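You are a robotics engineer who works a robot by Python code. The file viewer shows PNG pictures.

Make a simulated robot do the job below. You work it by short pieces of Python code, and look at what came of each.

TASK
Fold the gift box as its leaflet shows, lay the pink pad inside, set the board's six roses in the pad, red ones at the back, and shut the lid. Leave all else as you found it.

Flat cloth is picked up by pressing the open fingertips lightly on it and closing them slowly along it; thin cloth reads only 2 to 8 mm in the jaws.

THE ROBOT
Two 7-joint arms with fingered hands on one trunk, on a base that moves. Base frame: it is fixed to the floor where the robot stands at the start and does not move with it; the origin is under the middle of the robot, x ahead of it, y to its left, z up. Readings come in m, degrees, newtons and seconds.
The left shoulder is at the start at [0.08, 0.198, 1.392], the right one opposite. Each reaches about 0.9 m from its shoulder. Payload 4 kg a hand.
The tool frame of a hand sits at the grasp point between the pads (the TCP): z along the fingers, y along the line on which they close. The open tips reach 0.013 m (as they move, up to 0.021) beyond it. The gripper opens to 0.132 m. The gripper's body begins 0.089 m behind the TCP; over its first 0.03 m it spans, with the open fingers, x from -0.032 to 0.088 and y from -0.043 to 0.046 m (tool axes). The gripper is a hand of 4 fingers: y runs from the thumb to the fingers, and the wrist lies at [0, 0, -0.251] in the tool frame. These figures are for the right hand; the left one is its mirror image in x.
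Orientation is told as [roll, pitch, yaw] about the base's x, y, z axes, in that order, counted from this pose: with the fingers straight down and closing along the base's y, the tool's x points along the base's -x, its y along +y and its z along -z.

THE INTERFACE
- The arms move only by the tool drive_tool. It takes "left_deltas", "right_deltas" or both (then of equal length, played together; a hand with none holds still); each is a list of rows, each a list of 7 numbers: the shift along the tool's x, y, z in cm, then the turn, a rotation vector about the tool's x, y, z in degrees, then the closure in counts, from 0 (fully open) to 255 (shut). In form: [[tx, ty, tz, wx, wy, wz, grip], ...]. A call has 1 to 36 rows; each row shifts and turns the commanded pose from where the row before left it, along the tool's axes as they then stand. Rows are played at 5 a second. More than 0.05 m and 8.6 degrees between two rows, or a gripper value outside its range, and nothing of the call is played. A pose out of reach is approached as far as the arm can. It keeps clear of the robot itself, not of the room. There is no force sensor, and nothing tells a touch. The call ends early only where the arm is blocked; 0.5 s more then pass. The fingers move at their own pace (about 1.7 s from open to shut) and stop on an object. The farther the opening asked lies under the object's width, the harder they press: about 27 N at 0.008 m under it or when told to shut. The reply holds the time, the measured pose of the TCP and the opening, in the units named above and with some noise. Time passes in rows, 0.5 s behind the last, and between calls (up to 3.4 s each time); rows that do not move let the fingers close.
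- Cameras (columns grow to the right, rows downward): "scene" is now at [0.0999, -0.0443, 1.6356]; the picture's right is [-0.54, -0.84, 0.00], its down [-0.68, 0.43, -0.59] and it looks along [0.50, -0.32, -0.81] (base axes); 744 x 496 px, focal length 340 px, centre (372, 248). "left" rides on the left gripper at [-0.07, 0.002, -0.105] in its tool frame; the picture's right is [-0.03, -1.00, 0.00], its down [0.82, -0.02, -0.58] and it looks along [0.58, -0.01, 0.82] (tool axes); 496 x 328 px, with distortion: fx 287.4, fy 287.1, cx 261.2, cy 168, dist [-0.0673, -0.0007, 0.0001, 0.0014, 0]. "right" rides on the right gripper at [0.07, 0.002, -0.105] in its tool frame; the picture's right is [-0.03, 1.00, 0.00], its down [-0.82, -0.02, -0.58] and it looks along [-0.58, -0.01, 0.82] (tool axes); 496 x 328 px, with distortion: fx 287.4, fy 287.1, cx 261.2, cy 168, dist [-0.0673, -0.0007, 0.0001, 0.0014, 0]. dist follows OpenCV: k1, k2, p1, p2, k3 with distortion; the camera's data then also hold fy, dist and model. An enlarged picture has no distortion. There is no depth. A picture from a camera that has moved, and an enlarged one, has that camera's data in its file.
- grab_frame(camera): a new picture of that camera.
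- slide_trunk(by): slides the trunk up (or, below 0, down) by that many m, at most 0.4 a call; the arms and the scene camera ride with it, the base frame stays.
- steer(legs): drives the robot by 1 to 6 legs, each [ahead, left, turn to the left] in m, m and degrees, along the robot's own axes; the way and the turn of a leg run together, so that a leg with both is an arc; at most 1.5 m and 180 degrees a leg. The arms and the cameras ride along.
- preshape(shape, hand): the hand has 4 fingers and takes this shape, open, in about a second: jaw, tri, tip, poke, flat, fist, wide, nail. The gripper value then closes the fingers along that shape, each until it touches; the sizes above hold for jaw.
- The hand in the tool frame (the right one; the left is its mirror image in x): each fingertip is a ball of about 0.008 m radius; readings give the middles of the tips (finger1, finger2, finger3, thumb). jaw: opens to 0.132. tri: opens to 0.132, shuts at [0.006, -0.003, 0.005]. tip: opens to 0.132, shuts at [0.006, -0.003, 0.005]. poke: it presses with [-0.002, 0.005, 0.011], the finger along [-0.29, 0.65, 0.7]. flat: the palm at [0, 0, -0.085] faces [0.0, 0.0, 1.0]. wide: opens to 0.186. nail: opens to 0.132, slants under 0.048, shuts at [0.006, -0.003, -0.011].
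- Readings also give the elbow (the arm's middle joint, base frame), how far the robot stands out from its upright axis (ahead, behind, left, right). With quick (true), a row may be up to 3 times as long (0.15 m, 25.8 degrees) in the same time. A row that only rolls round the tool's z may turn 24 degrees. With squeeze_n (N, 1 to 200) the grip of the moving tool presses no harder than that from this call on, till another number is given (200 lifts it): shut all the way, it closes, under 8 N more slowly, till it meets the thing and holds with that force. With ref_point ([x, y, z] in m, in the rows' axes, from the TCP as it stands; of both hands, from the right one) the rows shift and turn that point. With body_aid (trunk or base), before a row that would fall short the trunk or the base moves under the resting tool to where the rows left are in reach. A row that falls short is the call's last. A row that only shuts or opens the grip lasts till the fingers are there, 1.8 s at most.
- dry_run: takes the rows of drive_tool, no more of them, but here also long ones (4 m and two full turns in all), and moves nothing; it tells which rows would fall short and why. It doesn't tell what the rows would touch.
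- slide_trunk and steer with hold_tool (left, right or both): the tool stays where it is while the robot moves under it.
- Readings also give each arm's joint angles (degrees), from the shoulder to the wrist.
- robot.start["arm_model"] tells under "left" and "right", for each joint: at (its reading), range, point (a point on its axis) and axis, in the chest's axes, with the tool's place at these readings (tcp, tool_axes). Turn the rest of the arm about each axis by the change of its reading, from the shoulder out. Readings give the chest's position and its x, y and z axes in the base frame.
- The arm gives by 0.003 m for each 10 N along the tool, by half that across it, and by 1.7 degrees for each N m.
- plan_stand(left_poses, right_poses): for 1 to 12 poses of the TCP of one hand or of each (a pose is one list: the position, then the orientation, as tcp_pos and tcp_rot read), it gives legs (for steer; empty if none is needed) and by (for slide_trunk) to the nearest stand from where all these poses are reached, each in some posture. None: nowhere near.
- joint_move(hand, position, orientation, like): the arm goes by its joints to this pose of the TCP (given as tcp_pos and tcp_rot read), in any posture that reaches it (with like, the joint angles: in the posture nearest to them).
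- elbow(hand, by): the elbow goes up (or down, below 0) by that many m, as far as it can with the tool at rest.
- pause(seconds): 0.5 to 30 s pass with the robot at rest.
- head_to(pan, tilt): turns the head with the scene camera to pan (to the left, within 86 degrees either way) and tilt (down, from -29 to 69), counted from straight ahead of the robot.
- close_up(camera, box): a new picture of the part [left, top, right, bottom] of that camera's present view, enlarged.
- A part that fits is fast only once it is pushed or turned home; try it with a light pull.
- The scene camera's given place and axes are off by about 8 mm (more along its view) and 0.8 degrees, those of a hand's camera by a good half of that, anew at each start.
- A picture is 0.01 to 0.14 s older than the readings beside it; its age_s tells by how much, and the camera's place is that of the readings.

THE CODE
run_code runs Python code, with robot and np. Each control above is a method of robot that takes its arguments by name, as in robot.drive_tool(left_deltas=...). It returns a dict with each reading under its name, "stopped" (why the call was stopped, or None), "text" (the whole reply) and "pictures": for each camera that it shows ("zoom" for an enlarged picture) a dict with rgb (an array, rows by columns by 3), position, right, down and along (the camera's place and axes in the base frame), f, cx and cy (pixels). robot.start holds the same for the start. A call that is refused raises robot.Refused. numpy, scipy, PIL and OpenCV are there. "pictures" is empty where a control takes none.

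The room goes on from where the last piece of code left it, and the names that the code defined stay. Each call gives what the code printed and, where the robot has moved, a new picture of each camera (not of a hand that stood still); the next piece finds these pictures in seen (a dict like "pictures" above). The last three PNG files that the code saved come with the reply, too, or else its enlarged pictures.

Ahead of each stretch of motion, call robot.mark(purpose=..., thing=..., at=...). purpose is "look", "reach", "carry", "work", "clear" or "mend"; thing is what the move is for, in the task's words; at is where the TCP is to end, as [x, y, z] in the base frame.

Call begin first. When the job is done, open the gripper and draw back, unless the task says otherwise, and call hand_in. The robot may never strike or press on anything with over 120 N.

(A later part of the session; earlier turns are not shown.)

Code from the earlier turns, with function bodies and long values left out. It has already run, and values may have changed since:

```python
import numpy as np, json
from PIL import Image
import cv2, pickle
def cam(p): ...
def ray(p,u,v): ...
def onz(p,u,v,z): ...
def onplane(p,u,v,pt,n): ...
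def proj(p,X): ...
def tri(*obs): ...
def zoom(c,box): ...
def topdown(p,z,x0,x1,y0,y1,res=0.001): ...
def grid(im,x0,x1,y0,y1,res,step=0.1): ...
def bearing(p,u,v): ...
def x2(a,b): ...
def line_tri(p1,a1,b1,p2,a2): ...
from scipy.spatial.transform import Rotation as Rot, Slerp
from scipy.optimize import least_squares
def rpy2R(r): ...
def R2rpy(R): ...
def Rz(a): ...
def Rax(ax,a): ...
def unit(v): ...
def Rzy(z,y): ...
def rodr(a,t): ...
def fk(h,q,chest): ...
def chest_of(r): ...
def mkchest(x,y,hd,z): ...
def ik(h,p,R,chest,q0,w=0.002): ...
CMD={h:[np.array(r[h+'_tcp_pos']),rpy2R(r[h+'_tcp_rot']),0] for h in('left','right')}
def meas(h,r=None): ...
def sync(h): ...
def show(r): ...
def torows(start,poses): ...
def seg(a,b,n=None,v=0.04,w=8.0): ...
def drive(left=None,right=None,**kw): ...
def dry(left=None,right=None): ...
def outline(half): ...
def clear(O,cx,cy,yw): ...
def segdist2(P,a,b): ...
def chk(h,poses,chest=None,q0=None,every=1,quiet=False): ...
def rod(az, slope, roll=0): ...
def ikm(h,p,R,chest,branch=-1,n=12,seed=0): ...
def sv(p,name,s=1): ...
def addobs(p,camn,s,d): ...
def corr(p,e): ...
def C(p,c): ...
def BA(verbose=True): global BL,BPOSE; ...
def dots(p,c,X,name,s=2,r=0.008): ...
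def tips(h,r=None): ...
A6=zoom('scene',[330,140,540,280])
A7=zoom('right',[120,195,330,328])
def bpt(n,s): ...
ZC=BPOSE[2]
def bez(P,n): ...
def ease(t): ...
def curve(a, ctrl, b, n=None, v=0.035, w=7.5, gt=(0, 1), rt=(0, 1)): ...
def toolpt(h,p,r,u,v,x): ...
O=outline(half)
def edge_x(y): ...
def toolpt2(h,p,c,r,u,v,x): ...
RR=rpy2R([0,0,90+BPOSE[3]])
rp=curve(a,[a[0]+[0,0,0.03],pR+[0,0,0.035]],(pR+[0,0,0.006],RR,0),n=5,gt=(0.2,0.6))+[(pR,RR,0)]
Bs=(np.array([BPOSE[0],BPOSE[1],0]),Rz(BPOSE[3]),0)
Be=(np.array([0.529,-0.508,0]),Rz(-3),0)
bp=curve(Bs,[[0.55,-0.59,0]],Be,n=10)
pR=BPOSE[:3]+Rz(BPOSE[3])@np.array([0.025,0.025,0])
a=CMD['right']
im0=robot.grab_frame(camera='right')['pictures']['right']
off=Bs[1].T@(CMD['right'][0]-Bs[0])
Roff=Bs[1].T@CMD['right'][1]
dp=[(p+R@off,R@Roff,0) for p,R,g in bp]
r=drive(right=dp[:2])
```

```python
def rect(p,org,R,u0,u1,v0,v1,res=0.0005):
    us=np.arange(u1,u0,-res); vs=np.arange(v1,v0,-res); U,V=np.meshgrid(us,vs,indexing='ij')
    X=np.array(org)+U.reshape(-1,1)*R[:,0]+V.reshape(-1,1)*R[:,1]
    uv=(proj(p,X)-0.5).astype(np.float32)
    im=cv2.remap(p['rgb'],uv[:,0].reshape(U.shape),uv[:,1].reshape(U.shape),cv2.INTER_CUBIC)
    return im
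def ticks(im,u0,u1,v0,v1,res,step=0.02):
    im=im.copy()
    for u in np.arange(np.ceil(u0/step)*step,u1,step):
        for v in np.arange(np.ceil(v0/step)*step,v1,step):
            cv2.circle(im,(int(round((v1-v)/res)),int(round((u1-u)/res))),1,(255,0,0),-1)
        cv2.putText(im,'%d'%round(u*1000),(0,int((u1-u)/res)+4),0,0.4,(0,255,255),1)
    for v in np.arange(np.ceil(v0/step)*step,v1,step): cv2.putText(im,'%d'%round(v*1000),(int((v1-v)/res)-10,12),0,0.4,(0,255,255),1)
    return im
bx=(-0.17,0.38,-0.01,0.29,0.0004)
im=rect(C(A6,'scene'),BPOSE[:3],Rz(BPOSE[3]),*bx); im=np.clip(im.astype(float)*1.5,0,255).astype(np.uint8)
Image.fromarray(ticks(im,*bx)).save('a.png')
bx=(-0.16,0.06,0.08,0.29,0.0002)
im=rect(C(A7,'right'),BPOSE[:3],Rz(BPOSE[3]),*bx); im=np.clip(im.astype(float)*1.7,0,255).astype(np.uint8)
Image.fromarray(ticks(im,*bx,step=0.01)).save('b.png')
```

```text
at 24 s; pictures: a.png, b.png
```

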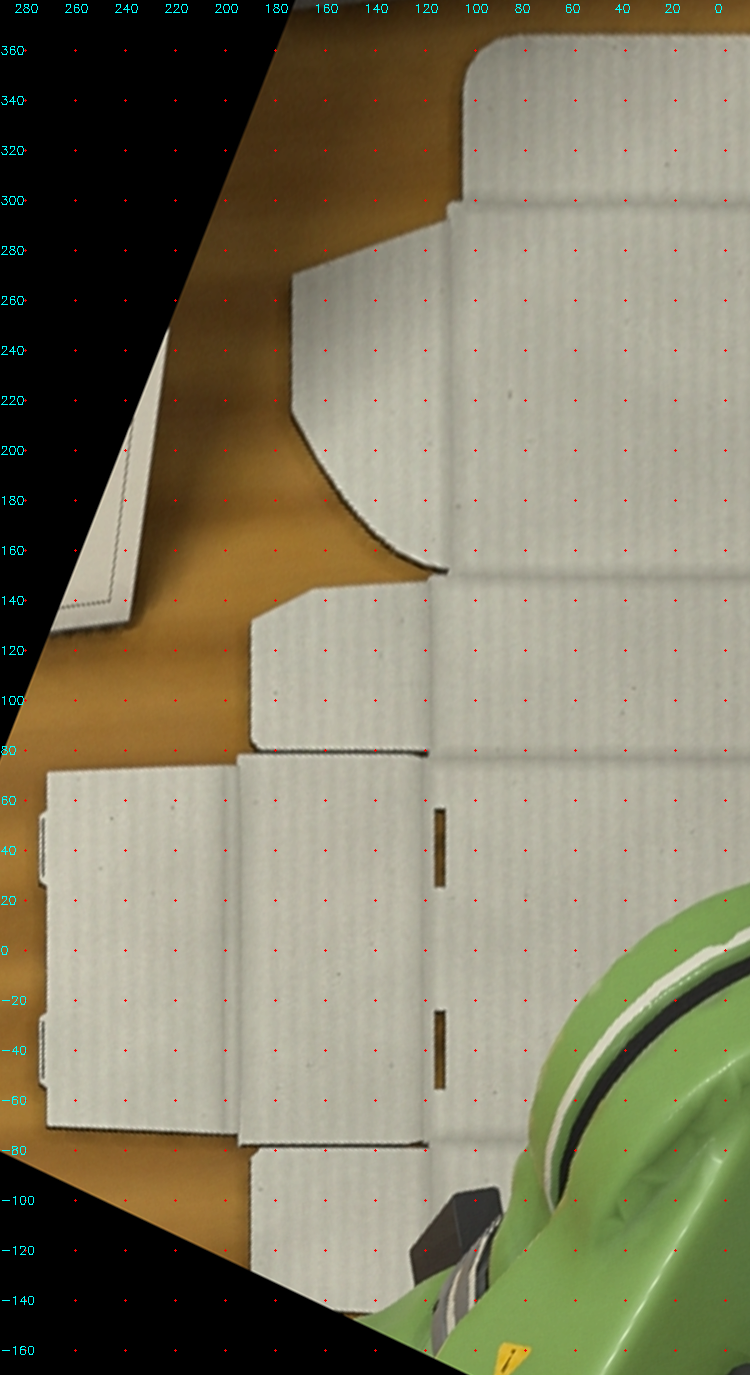

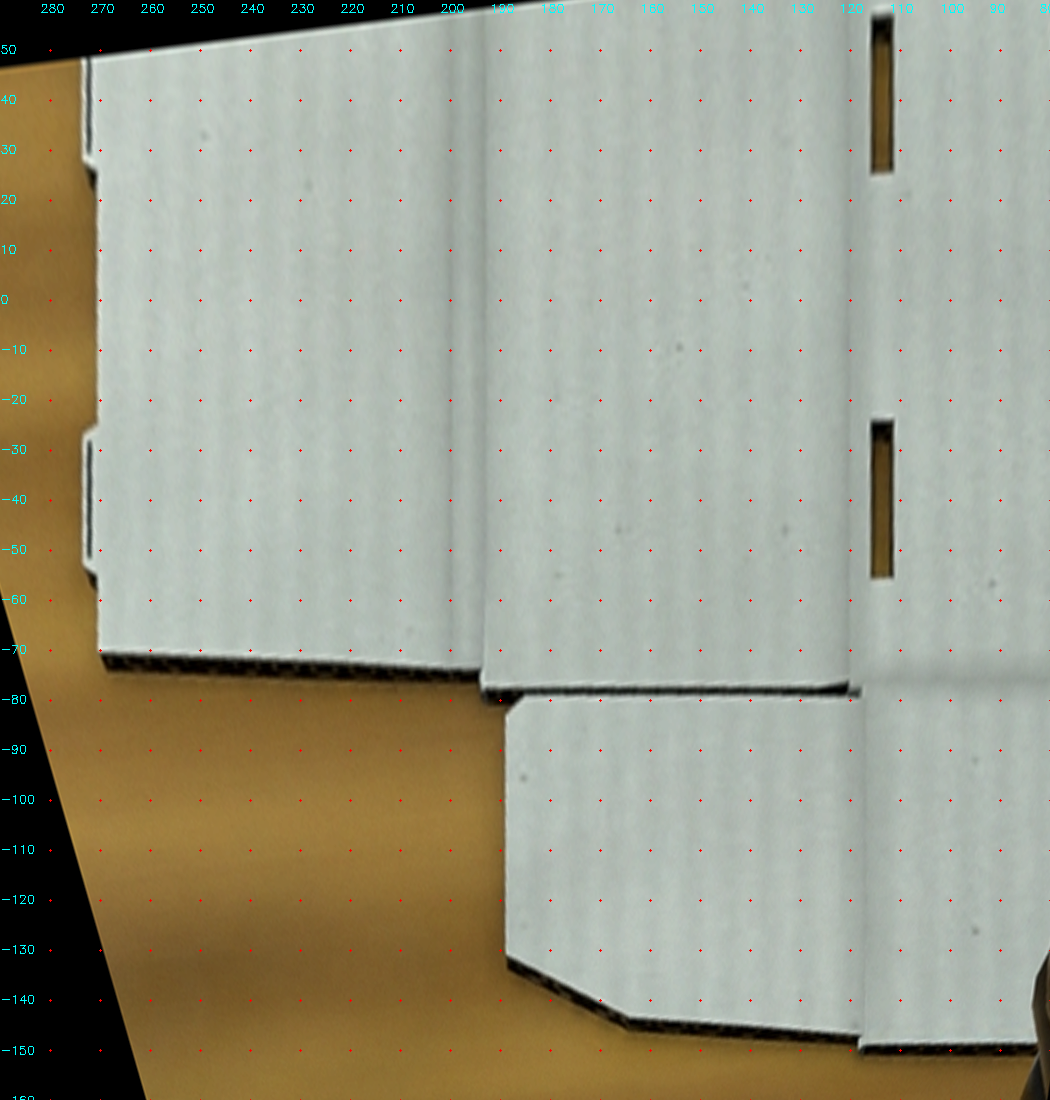

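```python
def mir(P): return [(u,-v) for u,v in P]
def sym(P): return P+mir(P)[::-1]
PAN={}
PAN['base']=(None,None,None,sym([(-.076,.120),(.076,.120)]))
PAN['front']=('base',(-.076,0),(0,1),sym([(-.076,.118),(-.149,.118)]))
PAN['back']=('base',(.076,0),(0,-1),sym([(.076,.118),(.150,.118)]))
PAN['lid']=('back',(.150,0),(0,-1),sym([(.150,.110),(.298,.110)]))
PAN['tuck']=('lid',(.298,0),(0,-1),sym([(.298,.105),(.346,.105),(.360,.099),(.366,.085)]))
for s_,m in(('L',lambda P:P),('R',mir)):
    k=1 if s_=='L' else -1
    ear=[(.079,.117),(.079,.186),(.083,.189),(.131,.189),(.144,.1645),(.147,.117)]
    PAN['earB'+s_]=('back',(0,k*.117),(k,0),m(ear)); PAN['earF'+s_]=('front',(0,k*.117),(k,0),m([(-u,v) for u,v in ear]))
    PAN['side'+s_]=('base',(0,k*.120),(k,0),m([(-.0775,.120),(-.0775,.194),(.0775,.194),(.0775,.120)]))
    PAN['top'+s_]=('side'+s_,(0,k*.194),(k,0),m([(-.0735,.194),(-.0735,.200),(.0735,.200),(.0735,.194)]))
    PAN['in'+s_]=('top'+s_,(0,k*.200),(k,0),m([(-.0735,.200),(-.0703,.2705),(.0703,.2705),(.0735,.200)]))
    PAN['wing'+s_]=('lid',(0,k*.110),(k,0),m([(.153,.110),(.158,.126),(.169,.141),(.188,.157),(.215,.173),(.2695,.173),(.292,.110)]))
def frames(pose,ang):
    R=Rz(pose[3])
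    if len(pose)>4: R=R@Rot.from_euler('xy',pose[4:6],degrees=True).as_matrix()
    F={'base':(R,np.array(pose[:3],float))}
    def get(n):
        if n in F: return F[n]
        par,pt,ax,_=PAN[n]; Rp,tp=get(par); Rh=rodr(np.array([ax[0],ax[1],0.]),np.radians(ang.get(n,0))); c=np.array([pt[0],pt[1],-0.001])
        F[n]=(Rp@Rh,tp+Rp@(c-Rh@c)); return F[n]
    for n in PAN: get(n)
    return F
def ppt(F,n,u,v,w=0): return F[n][0]@np.array([u,v,w])+F[n][1]
def overlay(p,c,pose,ang,name=None,s=1.5,gain=1.3,only=None):
    q=C(p,c); im=np.array(Image.fromarray(p['rgb']).resize((int(p['rgb'].shape[1]*s),int(p['rgb'].shape[0]*s)),Image.LANCZOS)); im=np.clip(im*float(gain),0,255).astype(np.uint8); F=frames(pose,ang)
    for n,(_,_,_,P) in PAN.items():
        if only and n not in only: continue
        X=[ppt(F,n,*x) for x in P]; 
        for a,b in zip(X,X[1:]+X[:1]):
            Y=np.array([a+(b-a)*t for t in np.linspace(0,1,12)]); d=(Y-q['position'])@q['along']; lat=np.linalg.norm(Y-q['position'],axis=1)
            ok=(d>0.02)&(d/lat>0.55); uv=proj(q,Y)*s
            for i in range(11):
                if ok[i] and ok[i+1]: cv2.line(im,tuple(int(x*16) for x in uv[i]-0.5),tuple(int(x*16) for x in uv[i+1]-0.5),(0,255,255),1,cv2.LINE_AA,4)
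    if name: Image.fromarray(im).save(name)
    return im
def zoomat(c,X,margin=12,base=None):
    p=base or robot.grab_frame(camera=c)['pictures'][c]; uv=proj(C(p,c),X); H,W=p['rgb'].shape[:2]
    lo=uv.min(0)-margin; hi=uv.max(0)+margin; ce=(lo+hi)/2; w=max(hi[0]-lo[0],(hi[1]-lo[1])*W/H); w=min(w,W); h=w*H/W
    x0=np.clip(ce[0]-w/2,0,W-w); y0=np.clip(ce[1]-h/2,0,H-h)
    return zoom(c,[float(x0),float(y0),float(x0+w),float(y0+h)])
def allpts(pose,ang,only=None):
    F=frames(pose,ang); return np.array([ppt(F,n,*x) for n in PAN if not only or n in only for x in PAN[n][3]])
def woodness(rgb):
    f=rgb.astype(np.float32)+4; return (f[...,0]-f[...,2])/(f[...,0]+f[...,2])*(f[...,0]>f[...,1]*1.05)
FL=[(.366,0),(.366,.085),(.360,.099),(.346,.105),(.30,.105),None,(.292,.112),(.2695,.173),(.215,.173),(.188,.157),(.169,.141),None,(.146,.125),(.144,.1645),(.131,.189),(.083,.189),None,(.0735,.2),(.0703,.2705),(.06,.2705),None,(.02,.2705),(-.02,.2705),None,(-.0703,.2705),(-.0735,.2),None,(-.083,.189),(-.131,.189),(-.144,.1645),(-.147,.12),None,(-.149,.115),(-.149,.02)]
def flat_samples():
    out=[]
    for a,b in zip(FL,FL[1:]):
        if a is None or b is None: continue
        a=np.array(a);b=np.array(b);L=np.linalg.norm(b-a);d=(b-a)/L;n=np.array([d[1],-d[0]])
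        for t in np.arange(0.004,L-0.002,0.006): x=a+d*t; out+=[(x,n),(x*[1,-1],n*[1,-1])]
    return np.array([o[0] for o in out]),np.array([o[1] for o in out])
SP,SN=flat_samples()
def trackflat(p,pose,rng=(0.025,0.012,0.006,0.004)):
    q=C(p,'scene'); Wd=woodness(p['rgb']); G=p['rgb'].astype(np.float32); pose=np.array(pose,float)
    white=((abs(G[...,0]-G[...,1])<14)&(G[...,2]>55)&(abs(G[...,1]-G[...,2])<28)).astype(np.float32); wood=(Wd>0.3).astype(np.float32)
    for rg in rng:
        R=Rz(pose[3])[:2,:2]; ts=np.linspace(-rg-0.004,rg+0.004,81); X=(SP[:,None]+ts[None,:,None]*SN[:,None])@R.T+pose[:2]
        uv=(proj(q,np.c_[X.reshape(-1,2),np.full(X.size//2,pose[2])])-0.5).astype(np.float32).reshape(len(SP),-1,2)
        a=cv2.remap(white,uv[...,0],uv[...,1],cv2.INTER_LINEAR); b=cv2.remap(wood,uv[...,0],uv[...,1],cv2.INTER_LINEAR)
        k=max(3,int(0.004/(ts[1]-ts[0]))); A=[];y=[]
        for i in range(len(SP)):
            sc_=[a[i,j-k:j].mean()+b[i,j+k//2:j+k].mean()-a[i,j:j+k].mean() for j in range(k,81-k)]; j=int(np.argmax(sc_))
            if sc_[j]>1.5: A.append([SN[i,0],SN[i,1],SP[i,0]*SN[i,1]-SP[i,1]*SN[i,0]]); y.append(ts[j+k]-(ts[1]-ts[0])/2)
        A=np.array(A);y=np.array(y); s=least_squares(lambda x:A@x-y,np.zeros(3),loss='cauchy',f_scale=0.001+rg/10)
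        pose[:2]+=R@s.x[:2]; pose[3]+=np.degrees(s.x[2])
    print('track',pose,len(y),'res mm %.2f'%(1000*np.median(abs(s.fun)))); return pose
print(SN[:2]); trackflat(A6,BPOSE)
T1=zoomat('scene',allpts(BPOSE,{})); BOX=trackflat(T1,BPOSE+[-0.015,0,0,0]); overlay(T1,'scene',BOX,{},'a.png');
```

```text
[[ 1. -0.]
 [ 1.  0.]]
track [ 0.6723 -0.6027  0.7619 -9.3973] 236 res mm 0.49
track [ 0.6575 -0.5996  0.7619 -8.5922] 203 res mm 0.31
at 24 s; pictures: a.png
```

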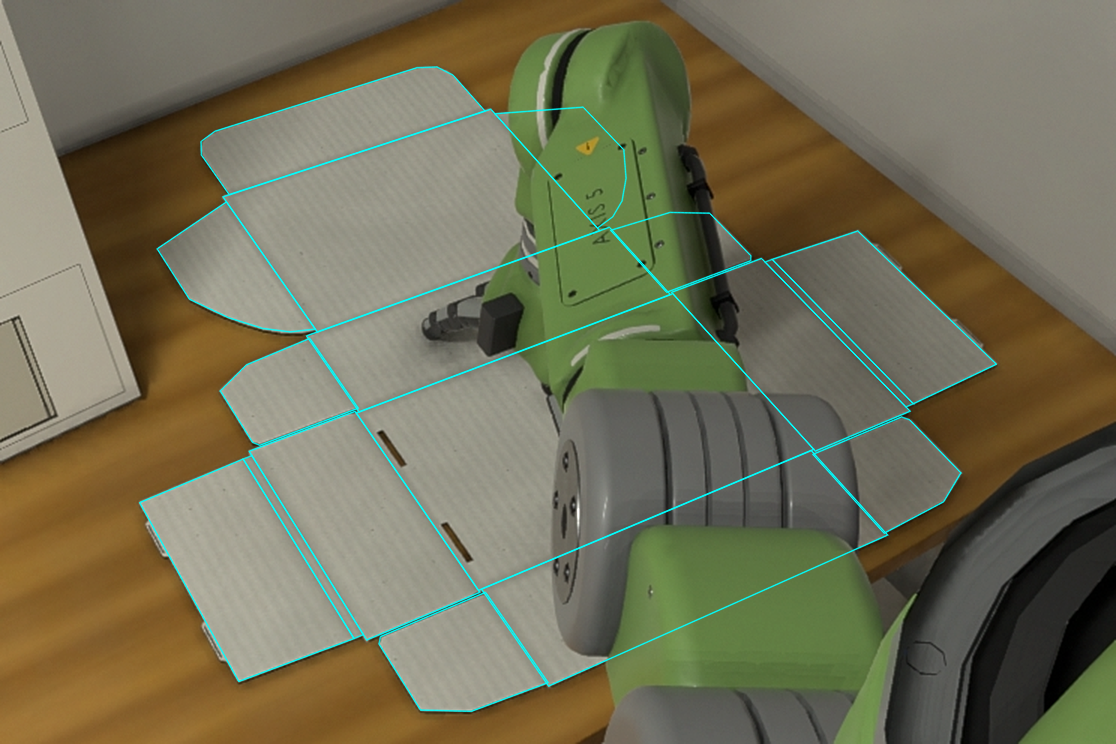

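```python
def dragpath(h,box,goal,ctrl,n,dz=0):
    Bs=(np.array([box[0],box[1],0]),Rz(box[3]),0); Be=(np.array([goal[0],goal[1],0]),Rz(goal[2]),0)
    bp=curve(Bs,[[c[0],c[1],0] for c in ctrl],Be,n=n)
    off=Bs[1].T@(CMD[h][0]-Bs[0])+[0,0,dz]; Roff=Bs[1].T@CMD[h][1]
    return [(p+R@off,R@Roff,CMD[h][2]) for p,R,g in bp],bp
O=outline([(-0.149,0),(-0.149,0.118),(-0.144,0.165),(-0.131,0.19),(-0.078,0.194),(-0.070,0.275),(0.070,0.275),(0.078,0.194),(0.131,0.19),(0.144,0.165),(0.149,0.118),(0.188,0.157),(0.215,0.173),(0.27,0.173),(0.297,0.111),(0.346,0.106),(0.366,0.088),(0.366,0)])
def clr(bp): print([int(1000*clear(O,np.array(p[0]),np.array(p[1]),np.degrees(np.arctan2(R[1,0],R[0,0])))) for p,R,g in bp])
dp,bp=dragpath('right',BOX,(0.529,-0.508,-3),[(0.55,-0.59)],16,dz=-0.002); clr(bp)
p0=meas('right')[0]
r=drive(right=dp[:4]); print(r['right_fingertips'], meas('right')[0]-p0)
T1=zoomat('scene',allpts(BOX,{})); b0=BOX.copy(); BOX=trackflat(T1,BOX+[-0.02,0.003,0,0.5]); print(BOX-b0,bp[3][0]); overlay(T1,'scene',BOX,{},'a.png');
```

```text
[52, 56, 56, 60, 58, 53, 48, 41, 34, 26, 20, 20, 21, 21, 20, 20]
t 25.2 stopped: None base [0.1364, -0.0391, -0.1] chest z 1.2524
  left [ 0.4054 -0.2291  0.7798] [70.0, -0.2, -175.0] open 0.0 | err mm [ 0.4  0.9 -0.2] deg 0.2 q [-42.8, -27.2, 15.6, 96.0, 80.2, -50.6, -63.2]
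  right [ 0.6393 -0.5729  0.7571] [0.1, 0.0, 83.1] open 0.186 | err mm [ 1.4 -1.2  5.6] deg 0.2 q [38.5, 25.8, 30.3, 35.2, 143.7, 111.4, -67.9]
[[0.0182, 0.1032, -0.0137], [-0.0176, 0.1006, -0.0115], [-0.0184, -0.1015, -0.0126], [0.0181, -0.1012, -0.0143]] [-0.0346  0.0044 -0.0012]
track [ 0.6378 -0.5975  0.7619 -7.562 ] 194 res mm 0.34
[-0.0197  0.0021  0.      1.0302] [ 0.6235 -0.5942  0.    ]
at 25 s; pictures: scene, right, a.png
```

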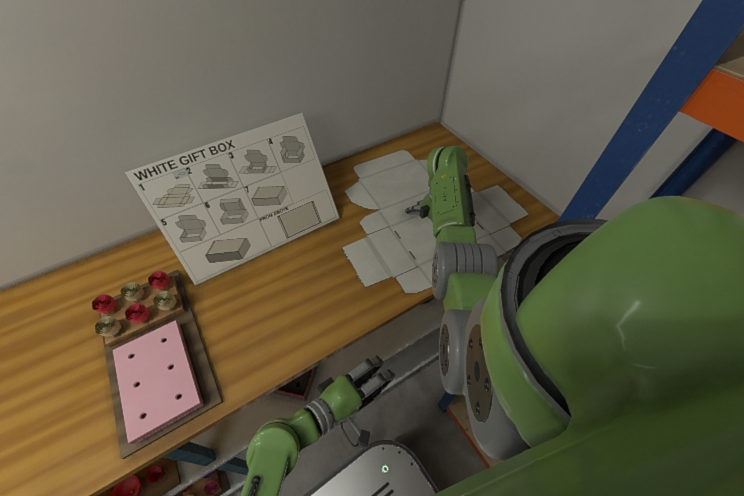

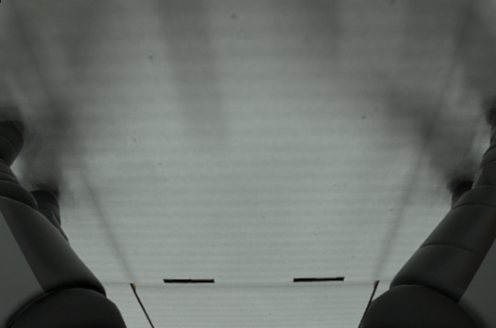

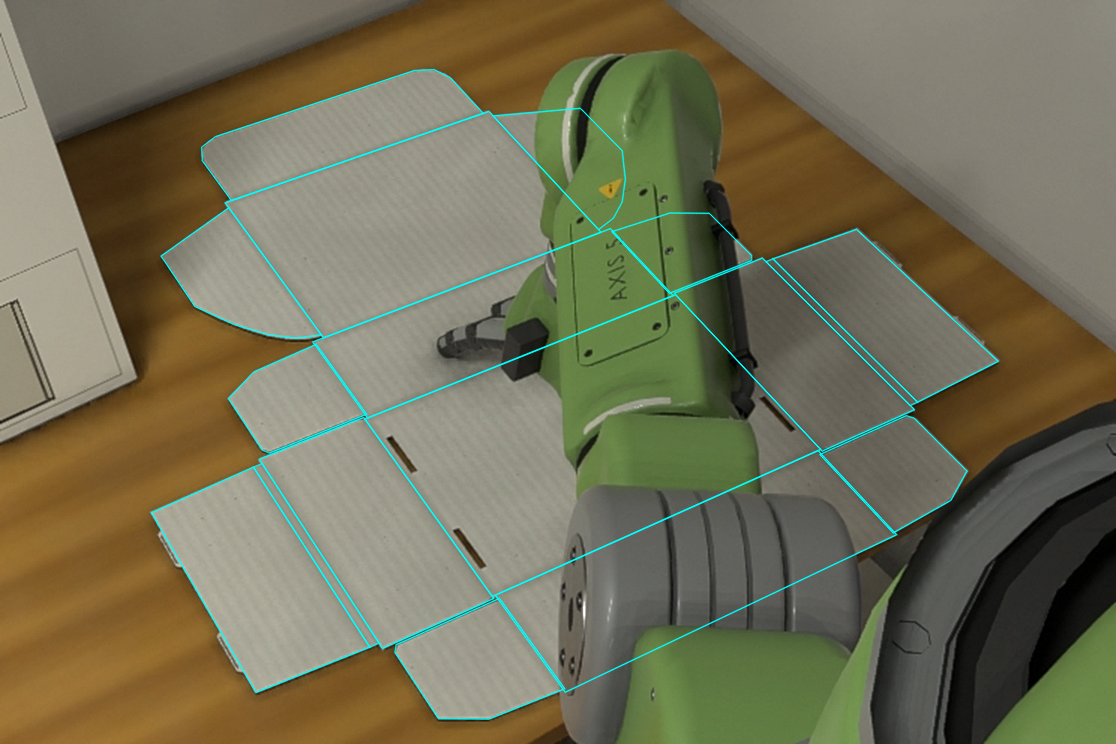

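```python
a=CMD['right']
goal=np.array([0.515,-0.525,a[0][2]-0.001])
dp=curve(a,[[0.56,-0.565,goal[2]]],(goal,Rz(4)@a[1],0),n=9)
robot.mark(purpose='carry',thing='gift box blank',at=goal.tolist())
o=chk('right',dp,every=4)
p0=meas('right')[0]
r=drive(right=dp); print(r['right_fingertips'], meas('right')[0]-p0)
T1=zoomat('scene',allpts(BOX+[-0.05,0.02,0,2],{})); b0=BOX.copy(); BOX=trackflat(T1,BOX+[-0.06,0.02,0,2]); print(BOX-b0); overlay(T1,'scene',BOX,{},'a.png');
```

```text
0 [ 0.628 -0.571  0.751] q [ 39  23  32  37 144 112 -69] e 0.0mm 0.0 post 0.111 dq 3 elbow [ 0.39 -0.38  1.03] wr [ 0.63 -0.57  1.  ]
4 [ 0.564 -0.555  0.751] q [ 43   5  44  48 139 119 -79] e 0.0mm 0.0 post 0.096 dq 5 elbow [ 0.34 -0.35  1.  ] wr [ 0.56 -0.55  1.  ]
8 [ 0.515 -0.525  0.751] q [ 44 -11  52  58 137 124 -85] e 0.0mm 0.0 post 0.088 dq 3 elbow [ 0.29 -0.31  0.99] wr [ 0.51 -0.52  1.  ]
t 27.4 stopped: None base [0.1364, -0.0391, -0.1] chest z 1.2528
  left [ 0.4054 -0.2291  0.7799] [70.0, -0.2, -175.0] open 0.0 | err mm [ 0.4  0.9 -0.1] deg 0.2 q [-42.7, -27.2, 15.6, 96.0, 80.2, -50.6, -63.2]
  right [ 0.5149 -0.5274  0.7553] [-0.8, -0.1, 87.1] open 0.1857 | err mm [-0.1 -2.4  4.8] deg 0.8 q [44.6, -11.5, 53.2, 58.8, 137.4, 124.0, -85.0]
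[[0.0183, 0.1029, -0.0127], [-0.0181, 0.1037, -0.0129], [-0.0184, -0.1015, -0.0126], [0.0181, -0.1012, -0.0143]] [-0.1244  0.0455 -0.0018]
track [ 0.5662 -0.5737  0.7619 -5.4388] 165 res mm 0.49
[-0.0716  0.0238  0.      2.1232]
at 27 s; pictures: scene, right, a.png
```

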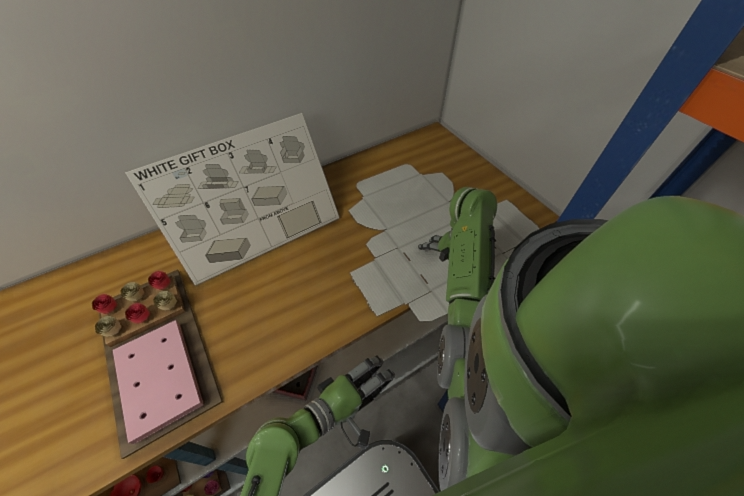

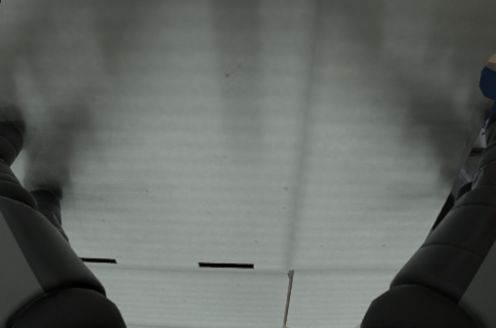

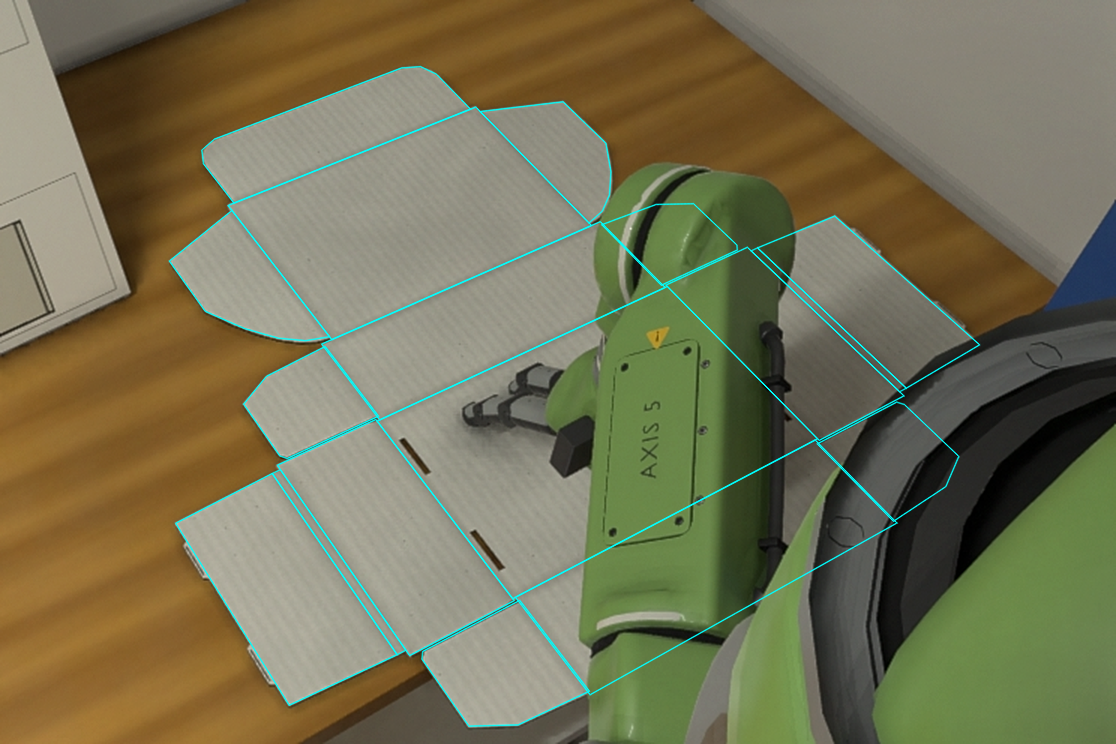

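```python
T2=zoom('scene',[300,290,450,390]); sv(T2,'a.png',1.5)
def B2W(box,u,v,w=0): return np.array(box[:3])+Rz(box[3])@np.array([u,v,w])
Rp=rod(BOX[3]-80,10,90); pp=B2W(BOX,-0.120,0.112,-0.001); print(pp)
a=CMD['left']
pre=pp-Rp[:,2]*0.10
lp=curve(a,[],(pre,Rp,160),n=4,gt=(0,0.5)); lp+=seg(lp[-1],(pp,Rp,160),n=4)
o=chk('left',lp,every=2)
GOAL=np.array([0.529,-0.51,ZC,-3.0])
a=CMD['right']; pH=B2W(GOAL,-0.01,0.02,0.035); RH=rpy2R([0,0,87])
rp=curve(a,[a[0]+[0,0,0.045]],(pH,RH,136),n=5,gt=(0.2,1))
d=dry(left=lp,right=rp+[rp[-1]]*3)
```

```text
[ 0.4573 -0.4508  0.7609]
0 [ 0.414 -0.255  0.78 ] q [-45 -22  14  91  83 -48 -67] e 0.0mm 0.0 post 0.240 dq 5 elbow [0.18 0.19 0.93] wr [ 0.39 -0.02  0.86]
2 [ 0.44  -0.328  0.779] q [-50  -7   9  78  92 -40 -79] e 0.0mm 0.0 post 0.183 dq 8 elbow [0.23 0.14 0.92] wr [ 0.42 -0.08  0.83]
4 [ 0.451 -0.377  0.774] q [-53   4   4  68 102 -37 -90] e 0.0mm 0.0 post 0.150 dq 5 elbow [0.26 0.1  0.92] wr [ 0.43 -0.13  0.82]
6 [ 0.455 -0.426  0.765] q [ -57   16   -1   57  111  -33 -101] e 0.0mm 0.0 post 0.123 dq 6 elbow [0.28 0.05 0.94] wr [ 0.44 -0.18  0.81]
7 [ 0.457 -0.451  0.761] q [ -59   23   -4   49  119  -33 -110] e 0.0mm 0.0 post 0.115 dq 8 elbow [0.3  0.03 0.95] wr [ 0.44 -0.2   0.8 ]
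every row is in reach
left fingertips at the last pose, as now bent (base frame): [[0.439, -0.456, 0.765], [0.474, -0.453, 0.764], [0.474, -0.452, 0.755], [0.438, -0.455, 0.756]]
right fingertips at the last pose, as now bent (base frame): [[0.417, -0.502, 0.81], [0.418, -0.466, 0.81], [0.622, -0.477, 0.81], [0.619, -0.513, 0.811]]
at 27 s; pictures: scene, a.png
```

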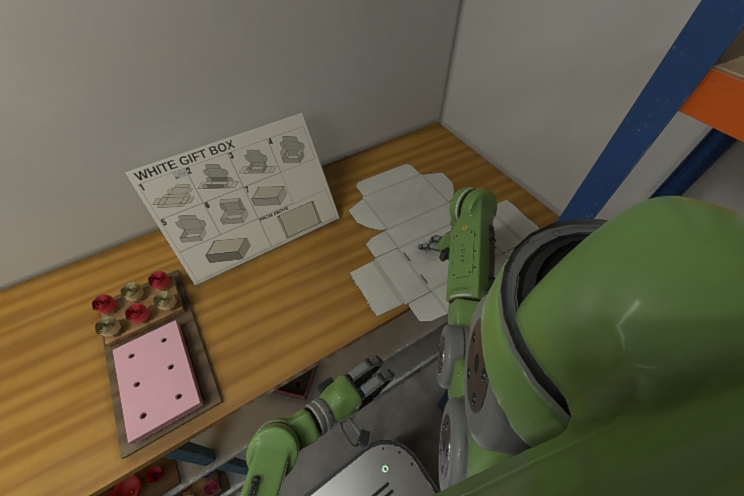

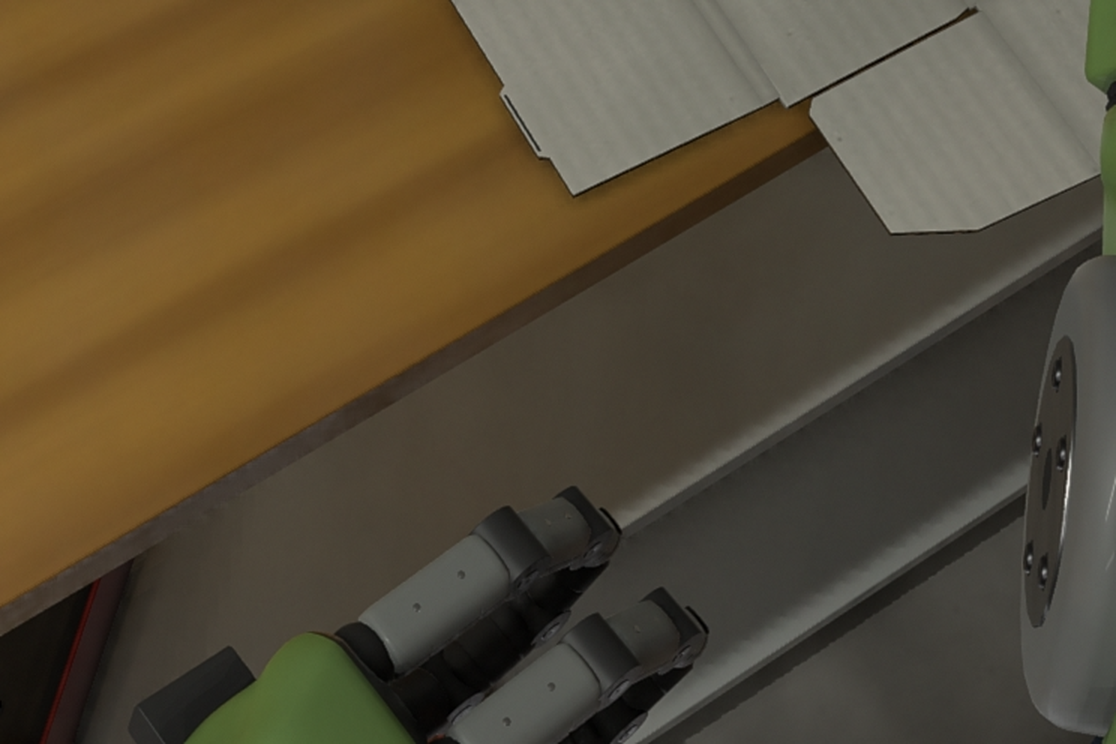

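```python
t2=C(T2,'scene'); ZT=ZC-0.002
print('edge',onz(t2,812/1.5,130/1.5,ZT),onz(t2,2/1.5,607/1.5,ZT))
P,R=meas('left')
for uv in[(131,720),(232,647),(253,680)]: print('blackbox',R.T@(onplane(t2,uv[0]/1.5,uv[1]/1.5,P+R[:,1]*0.012,R[:,1])-P))
Rp=rod(BOX[3]-75,12,90); pp=B2W(BOX,-0.120,0.110,-0.001)
a=CMD['left']; pre=pp-Rp[:,2]*0.10; pre[2]=0.772
lp=curve(a,[],(pre,Rp,160),n=4,gt=(0,0.3)); lp+=seg(lp[-1],(pp,Rp,160),n=4)
robot.mark(purpose='reach',thing='gift box front wall',at=pp.tolist())
r=drive(left=lp,right=rp); print(r['left_fingertips'],r['right_fingertips'])
```

```text
edge [ 0.4964 -0.3754  0.7599] [ 0.5111 -0.0864  0.7599]
blackbox [ 0.0439  0.012  -0.1385]
blackbox [ 0.0455  0.012  -0.1052]
blackbox [ 0.0352  0.012  -0.106 ]
t 29.5 stopped: None base [0.1364, -0.0391, -0.1] chest z 1.2482
  left [ 0.4571 -0.4544  0.7603] [77.9, -0.1, -170.4] open 0.0481 | err mm [-0.  -1.6 -0.6] deg 0.1 q [-61.7, 19.7, -4.5, 57.8, 109.1, -21.7, -102.8]
  right [ 0.5193 -0.4903  0.7956] [0.1, 0.0, 86.9] open 0.093 | err mm [-0.8 -0.8 -1.3] deg 0.1 q [39.9, -20.7, 67.1, 59.2, 130.6, 133.4, -86.3]
[[-0.0182, 0.0331, 0.0057], [0.0172, 0.0321, 0.0047], [0.0175, -0.0321, 0.0055], [-0.0176, -0.0324, 0.0061]] [[0.0183, 0.0509, 0.0049], [-0.0182, 0.0541, 0.005], [-0.0173, -0.0522, 0.0048], [0.0183, -0.0556, 0.006]]
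at 30 s; pictures: scene, right, left
```

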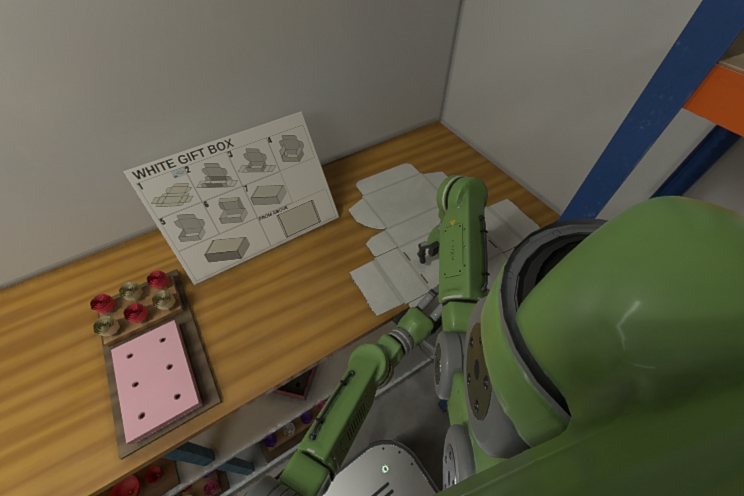

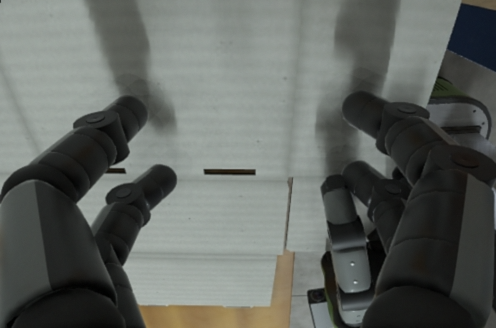

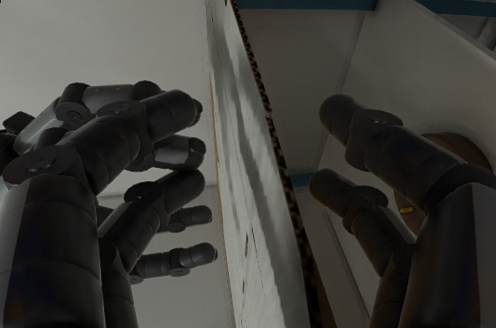

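```python
robot.mark(purpose='reach',thing='gift box front wall',at=pp.tolist())
r=drive(left=[(pp,Rp,255)],squeeze_n=15); print(r['left_fingertips'])
dp,bp=dragpath('left',BOX,(0.529,-0.51,-3),[(0.535,-0.56)],6); clr(bp)
robot.mark(purpose='carry',thing='gift box blank',at=dp[-1][0].tolist())
r=drive(left=dp)
T1=zoomat('scene',allpts(GOAL,{})); BOX=trackflat(T1,GOAL); overlay(T1,'scene',BOX,{},'a.png');
```

```text
t 32.3 stopped: None base [0.1364, -0.0391, -0.1] chest z 1.2486
  left [ 0.4566 -0.4539  0.7605] [77.8, -0.1, -170.5] open 0.0 | err mm [-0.5 -1.1 -0.4] deg 0.2 q [-61.7, 19.7, -4.5, 57.7, 108.8, -21.8, -102.5]
  right [ 0.5194 -0.4899  0.7961] [0.1, 0.0, 86.9] open 0.0871 | err mm [-0.7 -0.4 -0.8] deg 0.1 q [39.9, -20.6, 67.0, 59.2, 130.7, 133.4, -86.2]
[[-0.0188, 0.0076, 0.004], [0.0182, 0.0079, 0.0037], [0.0173, -0.0053, 0.0039], [-0.0184, -0.0064, 0.0048]]
[36, 26, 26, 25, 24, 21]
t 33.9 stopped: None base [0.1364, -0.0391, -0.1] chest z 1.2487
  left [ 0.4133 -0.3925  0.7612] [77.9, -0.1, -168.3] open 0.0 | err mm [-1.6  1.4  0.3] deg 0.3 q [-65.1, 1.1, 2.9, 73.4, 94.3, -14.7, -89.8]
  right [ 0.5194 -0.4893  0.7967] [0.1, 0.0, 86.9] open 0.0871 | err mm [-0.7  0.2 -0.2] deg 0.1 q [39.9, -20.5, 66.9, 59.1, 130.7, 133.4, -86.2]
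track [ 0.5259 -0.5066  0.7619 -3.1453] 142 res mm 0.46
at 34 s; pictures: scene, left, a.png
```

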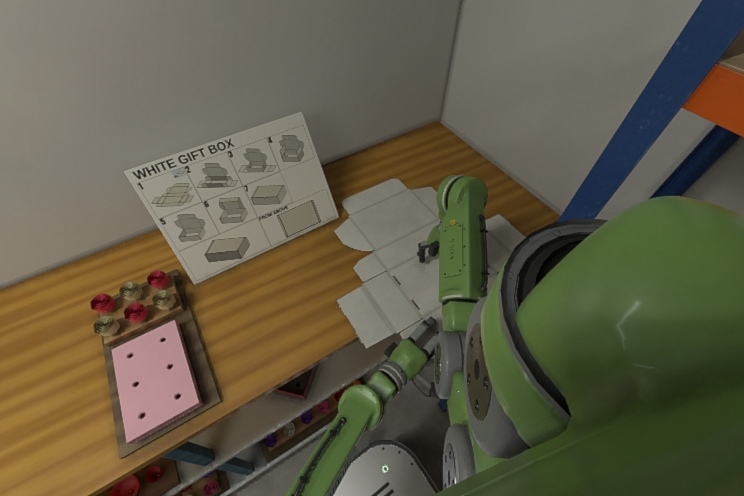

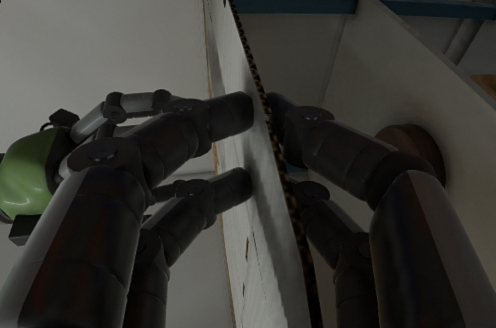

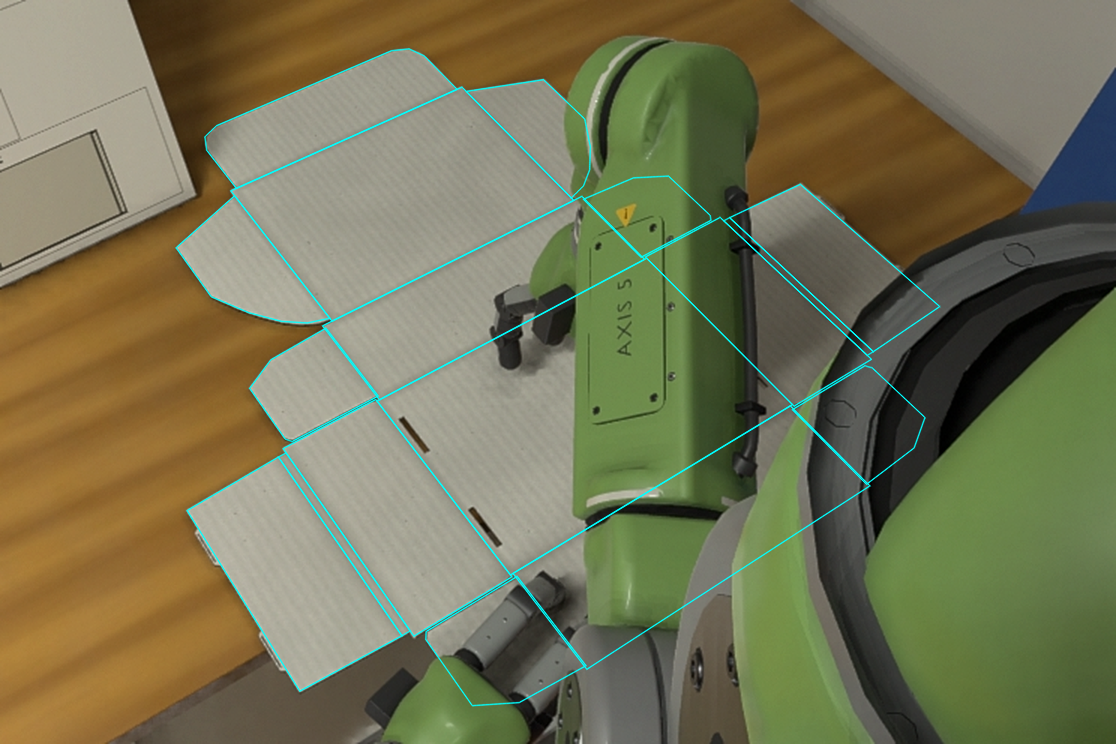

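```python
RH=rpy2R([0,0,90+BOX[3]]); pH=B2W(BOX,0.008,0.02,0); pH[2]=0.7735
robot.mark(purpose='work',thing='gift box base (hold down)',at=pH.tolist())
a=CMD['right']
rp=[(np.array([pH[0]-0.004,pH[1],0.785]),RH,136),(np.array([pH[0],pH[1],0.777]),RH,136),(pH,RH,136)]
r=drive(right=rp)
def gy(g): return 0.008+0.066*(1-g/255)   # tip centre offset for the jaw
def front_arc(th,rr):
    t=np.radians(th); return (-0.076-rr*np.cos(t)-0.009*np.sin(t), -0.001+rr*np.sin(t)-0.009*np.cos(t))
RLf=CMD['left'][1]; lp=[]
for th,rr,g in[(0,.027,200),(10,.030,165),(25,.036,160),(42,.043,160),(60,.048,160),(78,.05,160),(93,.05,160),(103,.05,160)]:
    u,w=front_arc(th,rr); lp.append((B2W(BOX,u,0.108,w)-RLf@np.array([0.018,-gy(g),0.005]),RLf,g))
print(CMD['left'][0]); o=chk('left',lp)
```

```text
t 34.8 stopped: None base [0.1364, -0.0391, -0.1] chest z 1.248
  left [ 0.4127 -0.3931  0.7621] [77.8, 0.0, -168.2] open 0.0 | err mm [-2.2  0.8  1.2] deg 0.3 q [-65.0, 1.4, 2.6, 73.3, 94.8, -14.8, -90.2]
  right [ 0.5358 -0.4863  0.7768] [0.0, 0.1, 86.9] open 0.0863 | err mm [0.9 0.8 3.3] deg 0.1 q [38.1, -16.4, 61.7, 57.8, 133.5, 129.2, -81.6]
[ 0.4149 -0.3939  0.7609]
0 [ 0.411 -0.397  0.775] q [-66  -2  10  72  86 -14 -81] e 0.0mm 0.0 post 0.110 dq 9 elbow [0.24 0.11 0.92] wr [ 0.36 -0.16  0.83]
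1 [ 0.408 -0.398  0.789] q [-66  -7  19  69  77 -14 -73] e 0.0mm 0.0 post 0.106 dq 9 elbow [0.24 0.11 0.92] wr [ 0.36 -0.16  0.84]
2 [ 0.402 -0.398  0.801] q [-67 -11  26  67  71 -13 -67] e 0.0mm 0.0 post 0.103 dq 8 elbow [0.24 0.12 0.93] wr [ 0.35 -0.16  0.85]
3 [ 0.401 -0.398  0.816] q [-67 -16  35  64  65 -13 -60] e 0.0mm 0.0 post 0.103 dq 8 elbow [0.24 0.12 0.94] wr [ 0.35 -0.16  0.87]
4 [ 0.407 -0.398  0.831] q [-67 -18  40  63  62 -15 -56] e 0.0mm 0.0 post 0.106 dq 6 elbow [0.24 0.12 0.95] wr [ 0.36 -0.16  0.88]
5 [ 0.42  -0.399  0.841] q [-65 -18  42  62  62 -18 -55] e 0.0mm 0.0 post 0.113 dq 3 elbow [0.24 0.11 0.95] wr [ 0.37 -0.16  0.89]
6 [ 0.432 -0.4    0.844] q [-63 -17  41  62  64 -20 -55] e 0.0mm 0.0 post 0.121 dq 2 elbow [0.24 0.11 0.95] wr [ 0.38 -0.16  0.9 ]
7 [ 0.441 -0.4    0.845] q [-62 -15  40  62  65 -21 -57] e 0.0mm 0.0 post 0.127 dq 2 elbow [0.25 0.11 0.95] wr [ 0.39 -0.16  0.9 ]
at 35 s; pictures: scene, right
```

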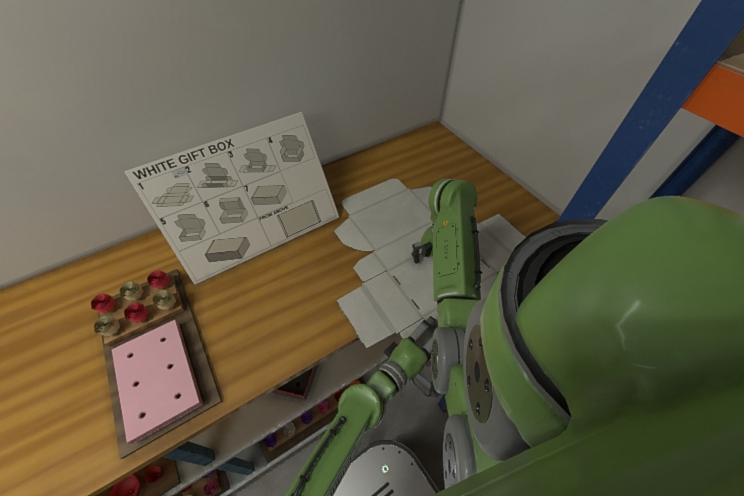

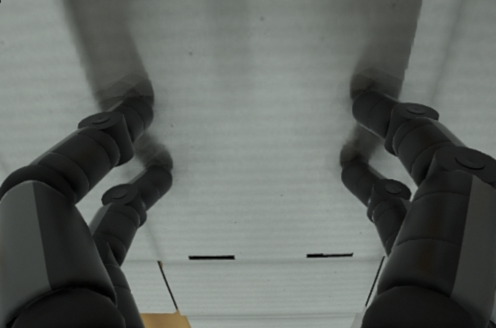

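```python
lp=[(CMD['left'][0],RLf,160)]
for i,(th,rr) in enumerate([(5,.028),(22,.034),(42,.042),(60,.048),(78,.05),(93,.05),(104,.05)]):
    u,w=front_arc(th,rr); Ri=Rz(-4*(i+1)/7)@RLf; lp.append((B2W(BOX,u,0.107,w)-Ri@np.array([0.018,-gy(160),0.005]),Ri,160))
robot.mark(purpose='work',thing='gift box front wall',at=lp[-1][0].tolist())
r=drive(left=lp,squeeze_n=200)
ANG={'front':104}
T1=zoomat('scene',allpts(BOX,ANG,['base','front','earFL','inL'])); overlay(T1,'scene',BOX,ANG,'a.png');
overlay(robot.grab_frame(camera='left')['pictures']['left'],'left',BOX,ANG,'b.png',2,2,only=['base','front','earFL','earFR']);
```

```text
t 38.1 stopped: None base [0.1364, -0.039, -0.1] chest z 1.2516
  left [ 0.4399 -0.4007  0.8484] [78.5, -0.2, -172.2] open 0.0486 | err mm [-1.7 -0.5  3.9] deg 0.6 q [-59.3, -10.1, 29.8, 69.1, 71.9, -28.7, -59.9]
  right [ 0.5361 -0.4865  0.7768] [0.0, 0.0, 86.7] open 0.0844 | err mm [1.2 0.6 3.3] deg 0.2 q [38.1, -15.0, 59.1, 59.1, 133.1, 129.8, -81.8]
at 38 s; pictures: scene, left, a.png, b.png
```

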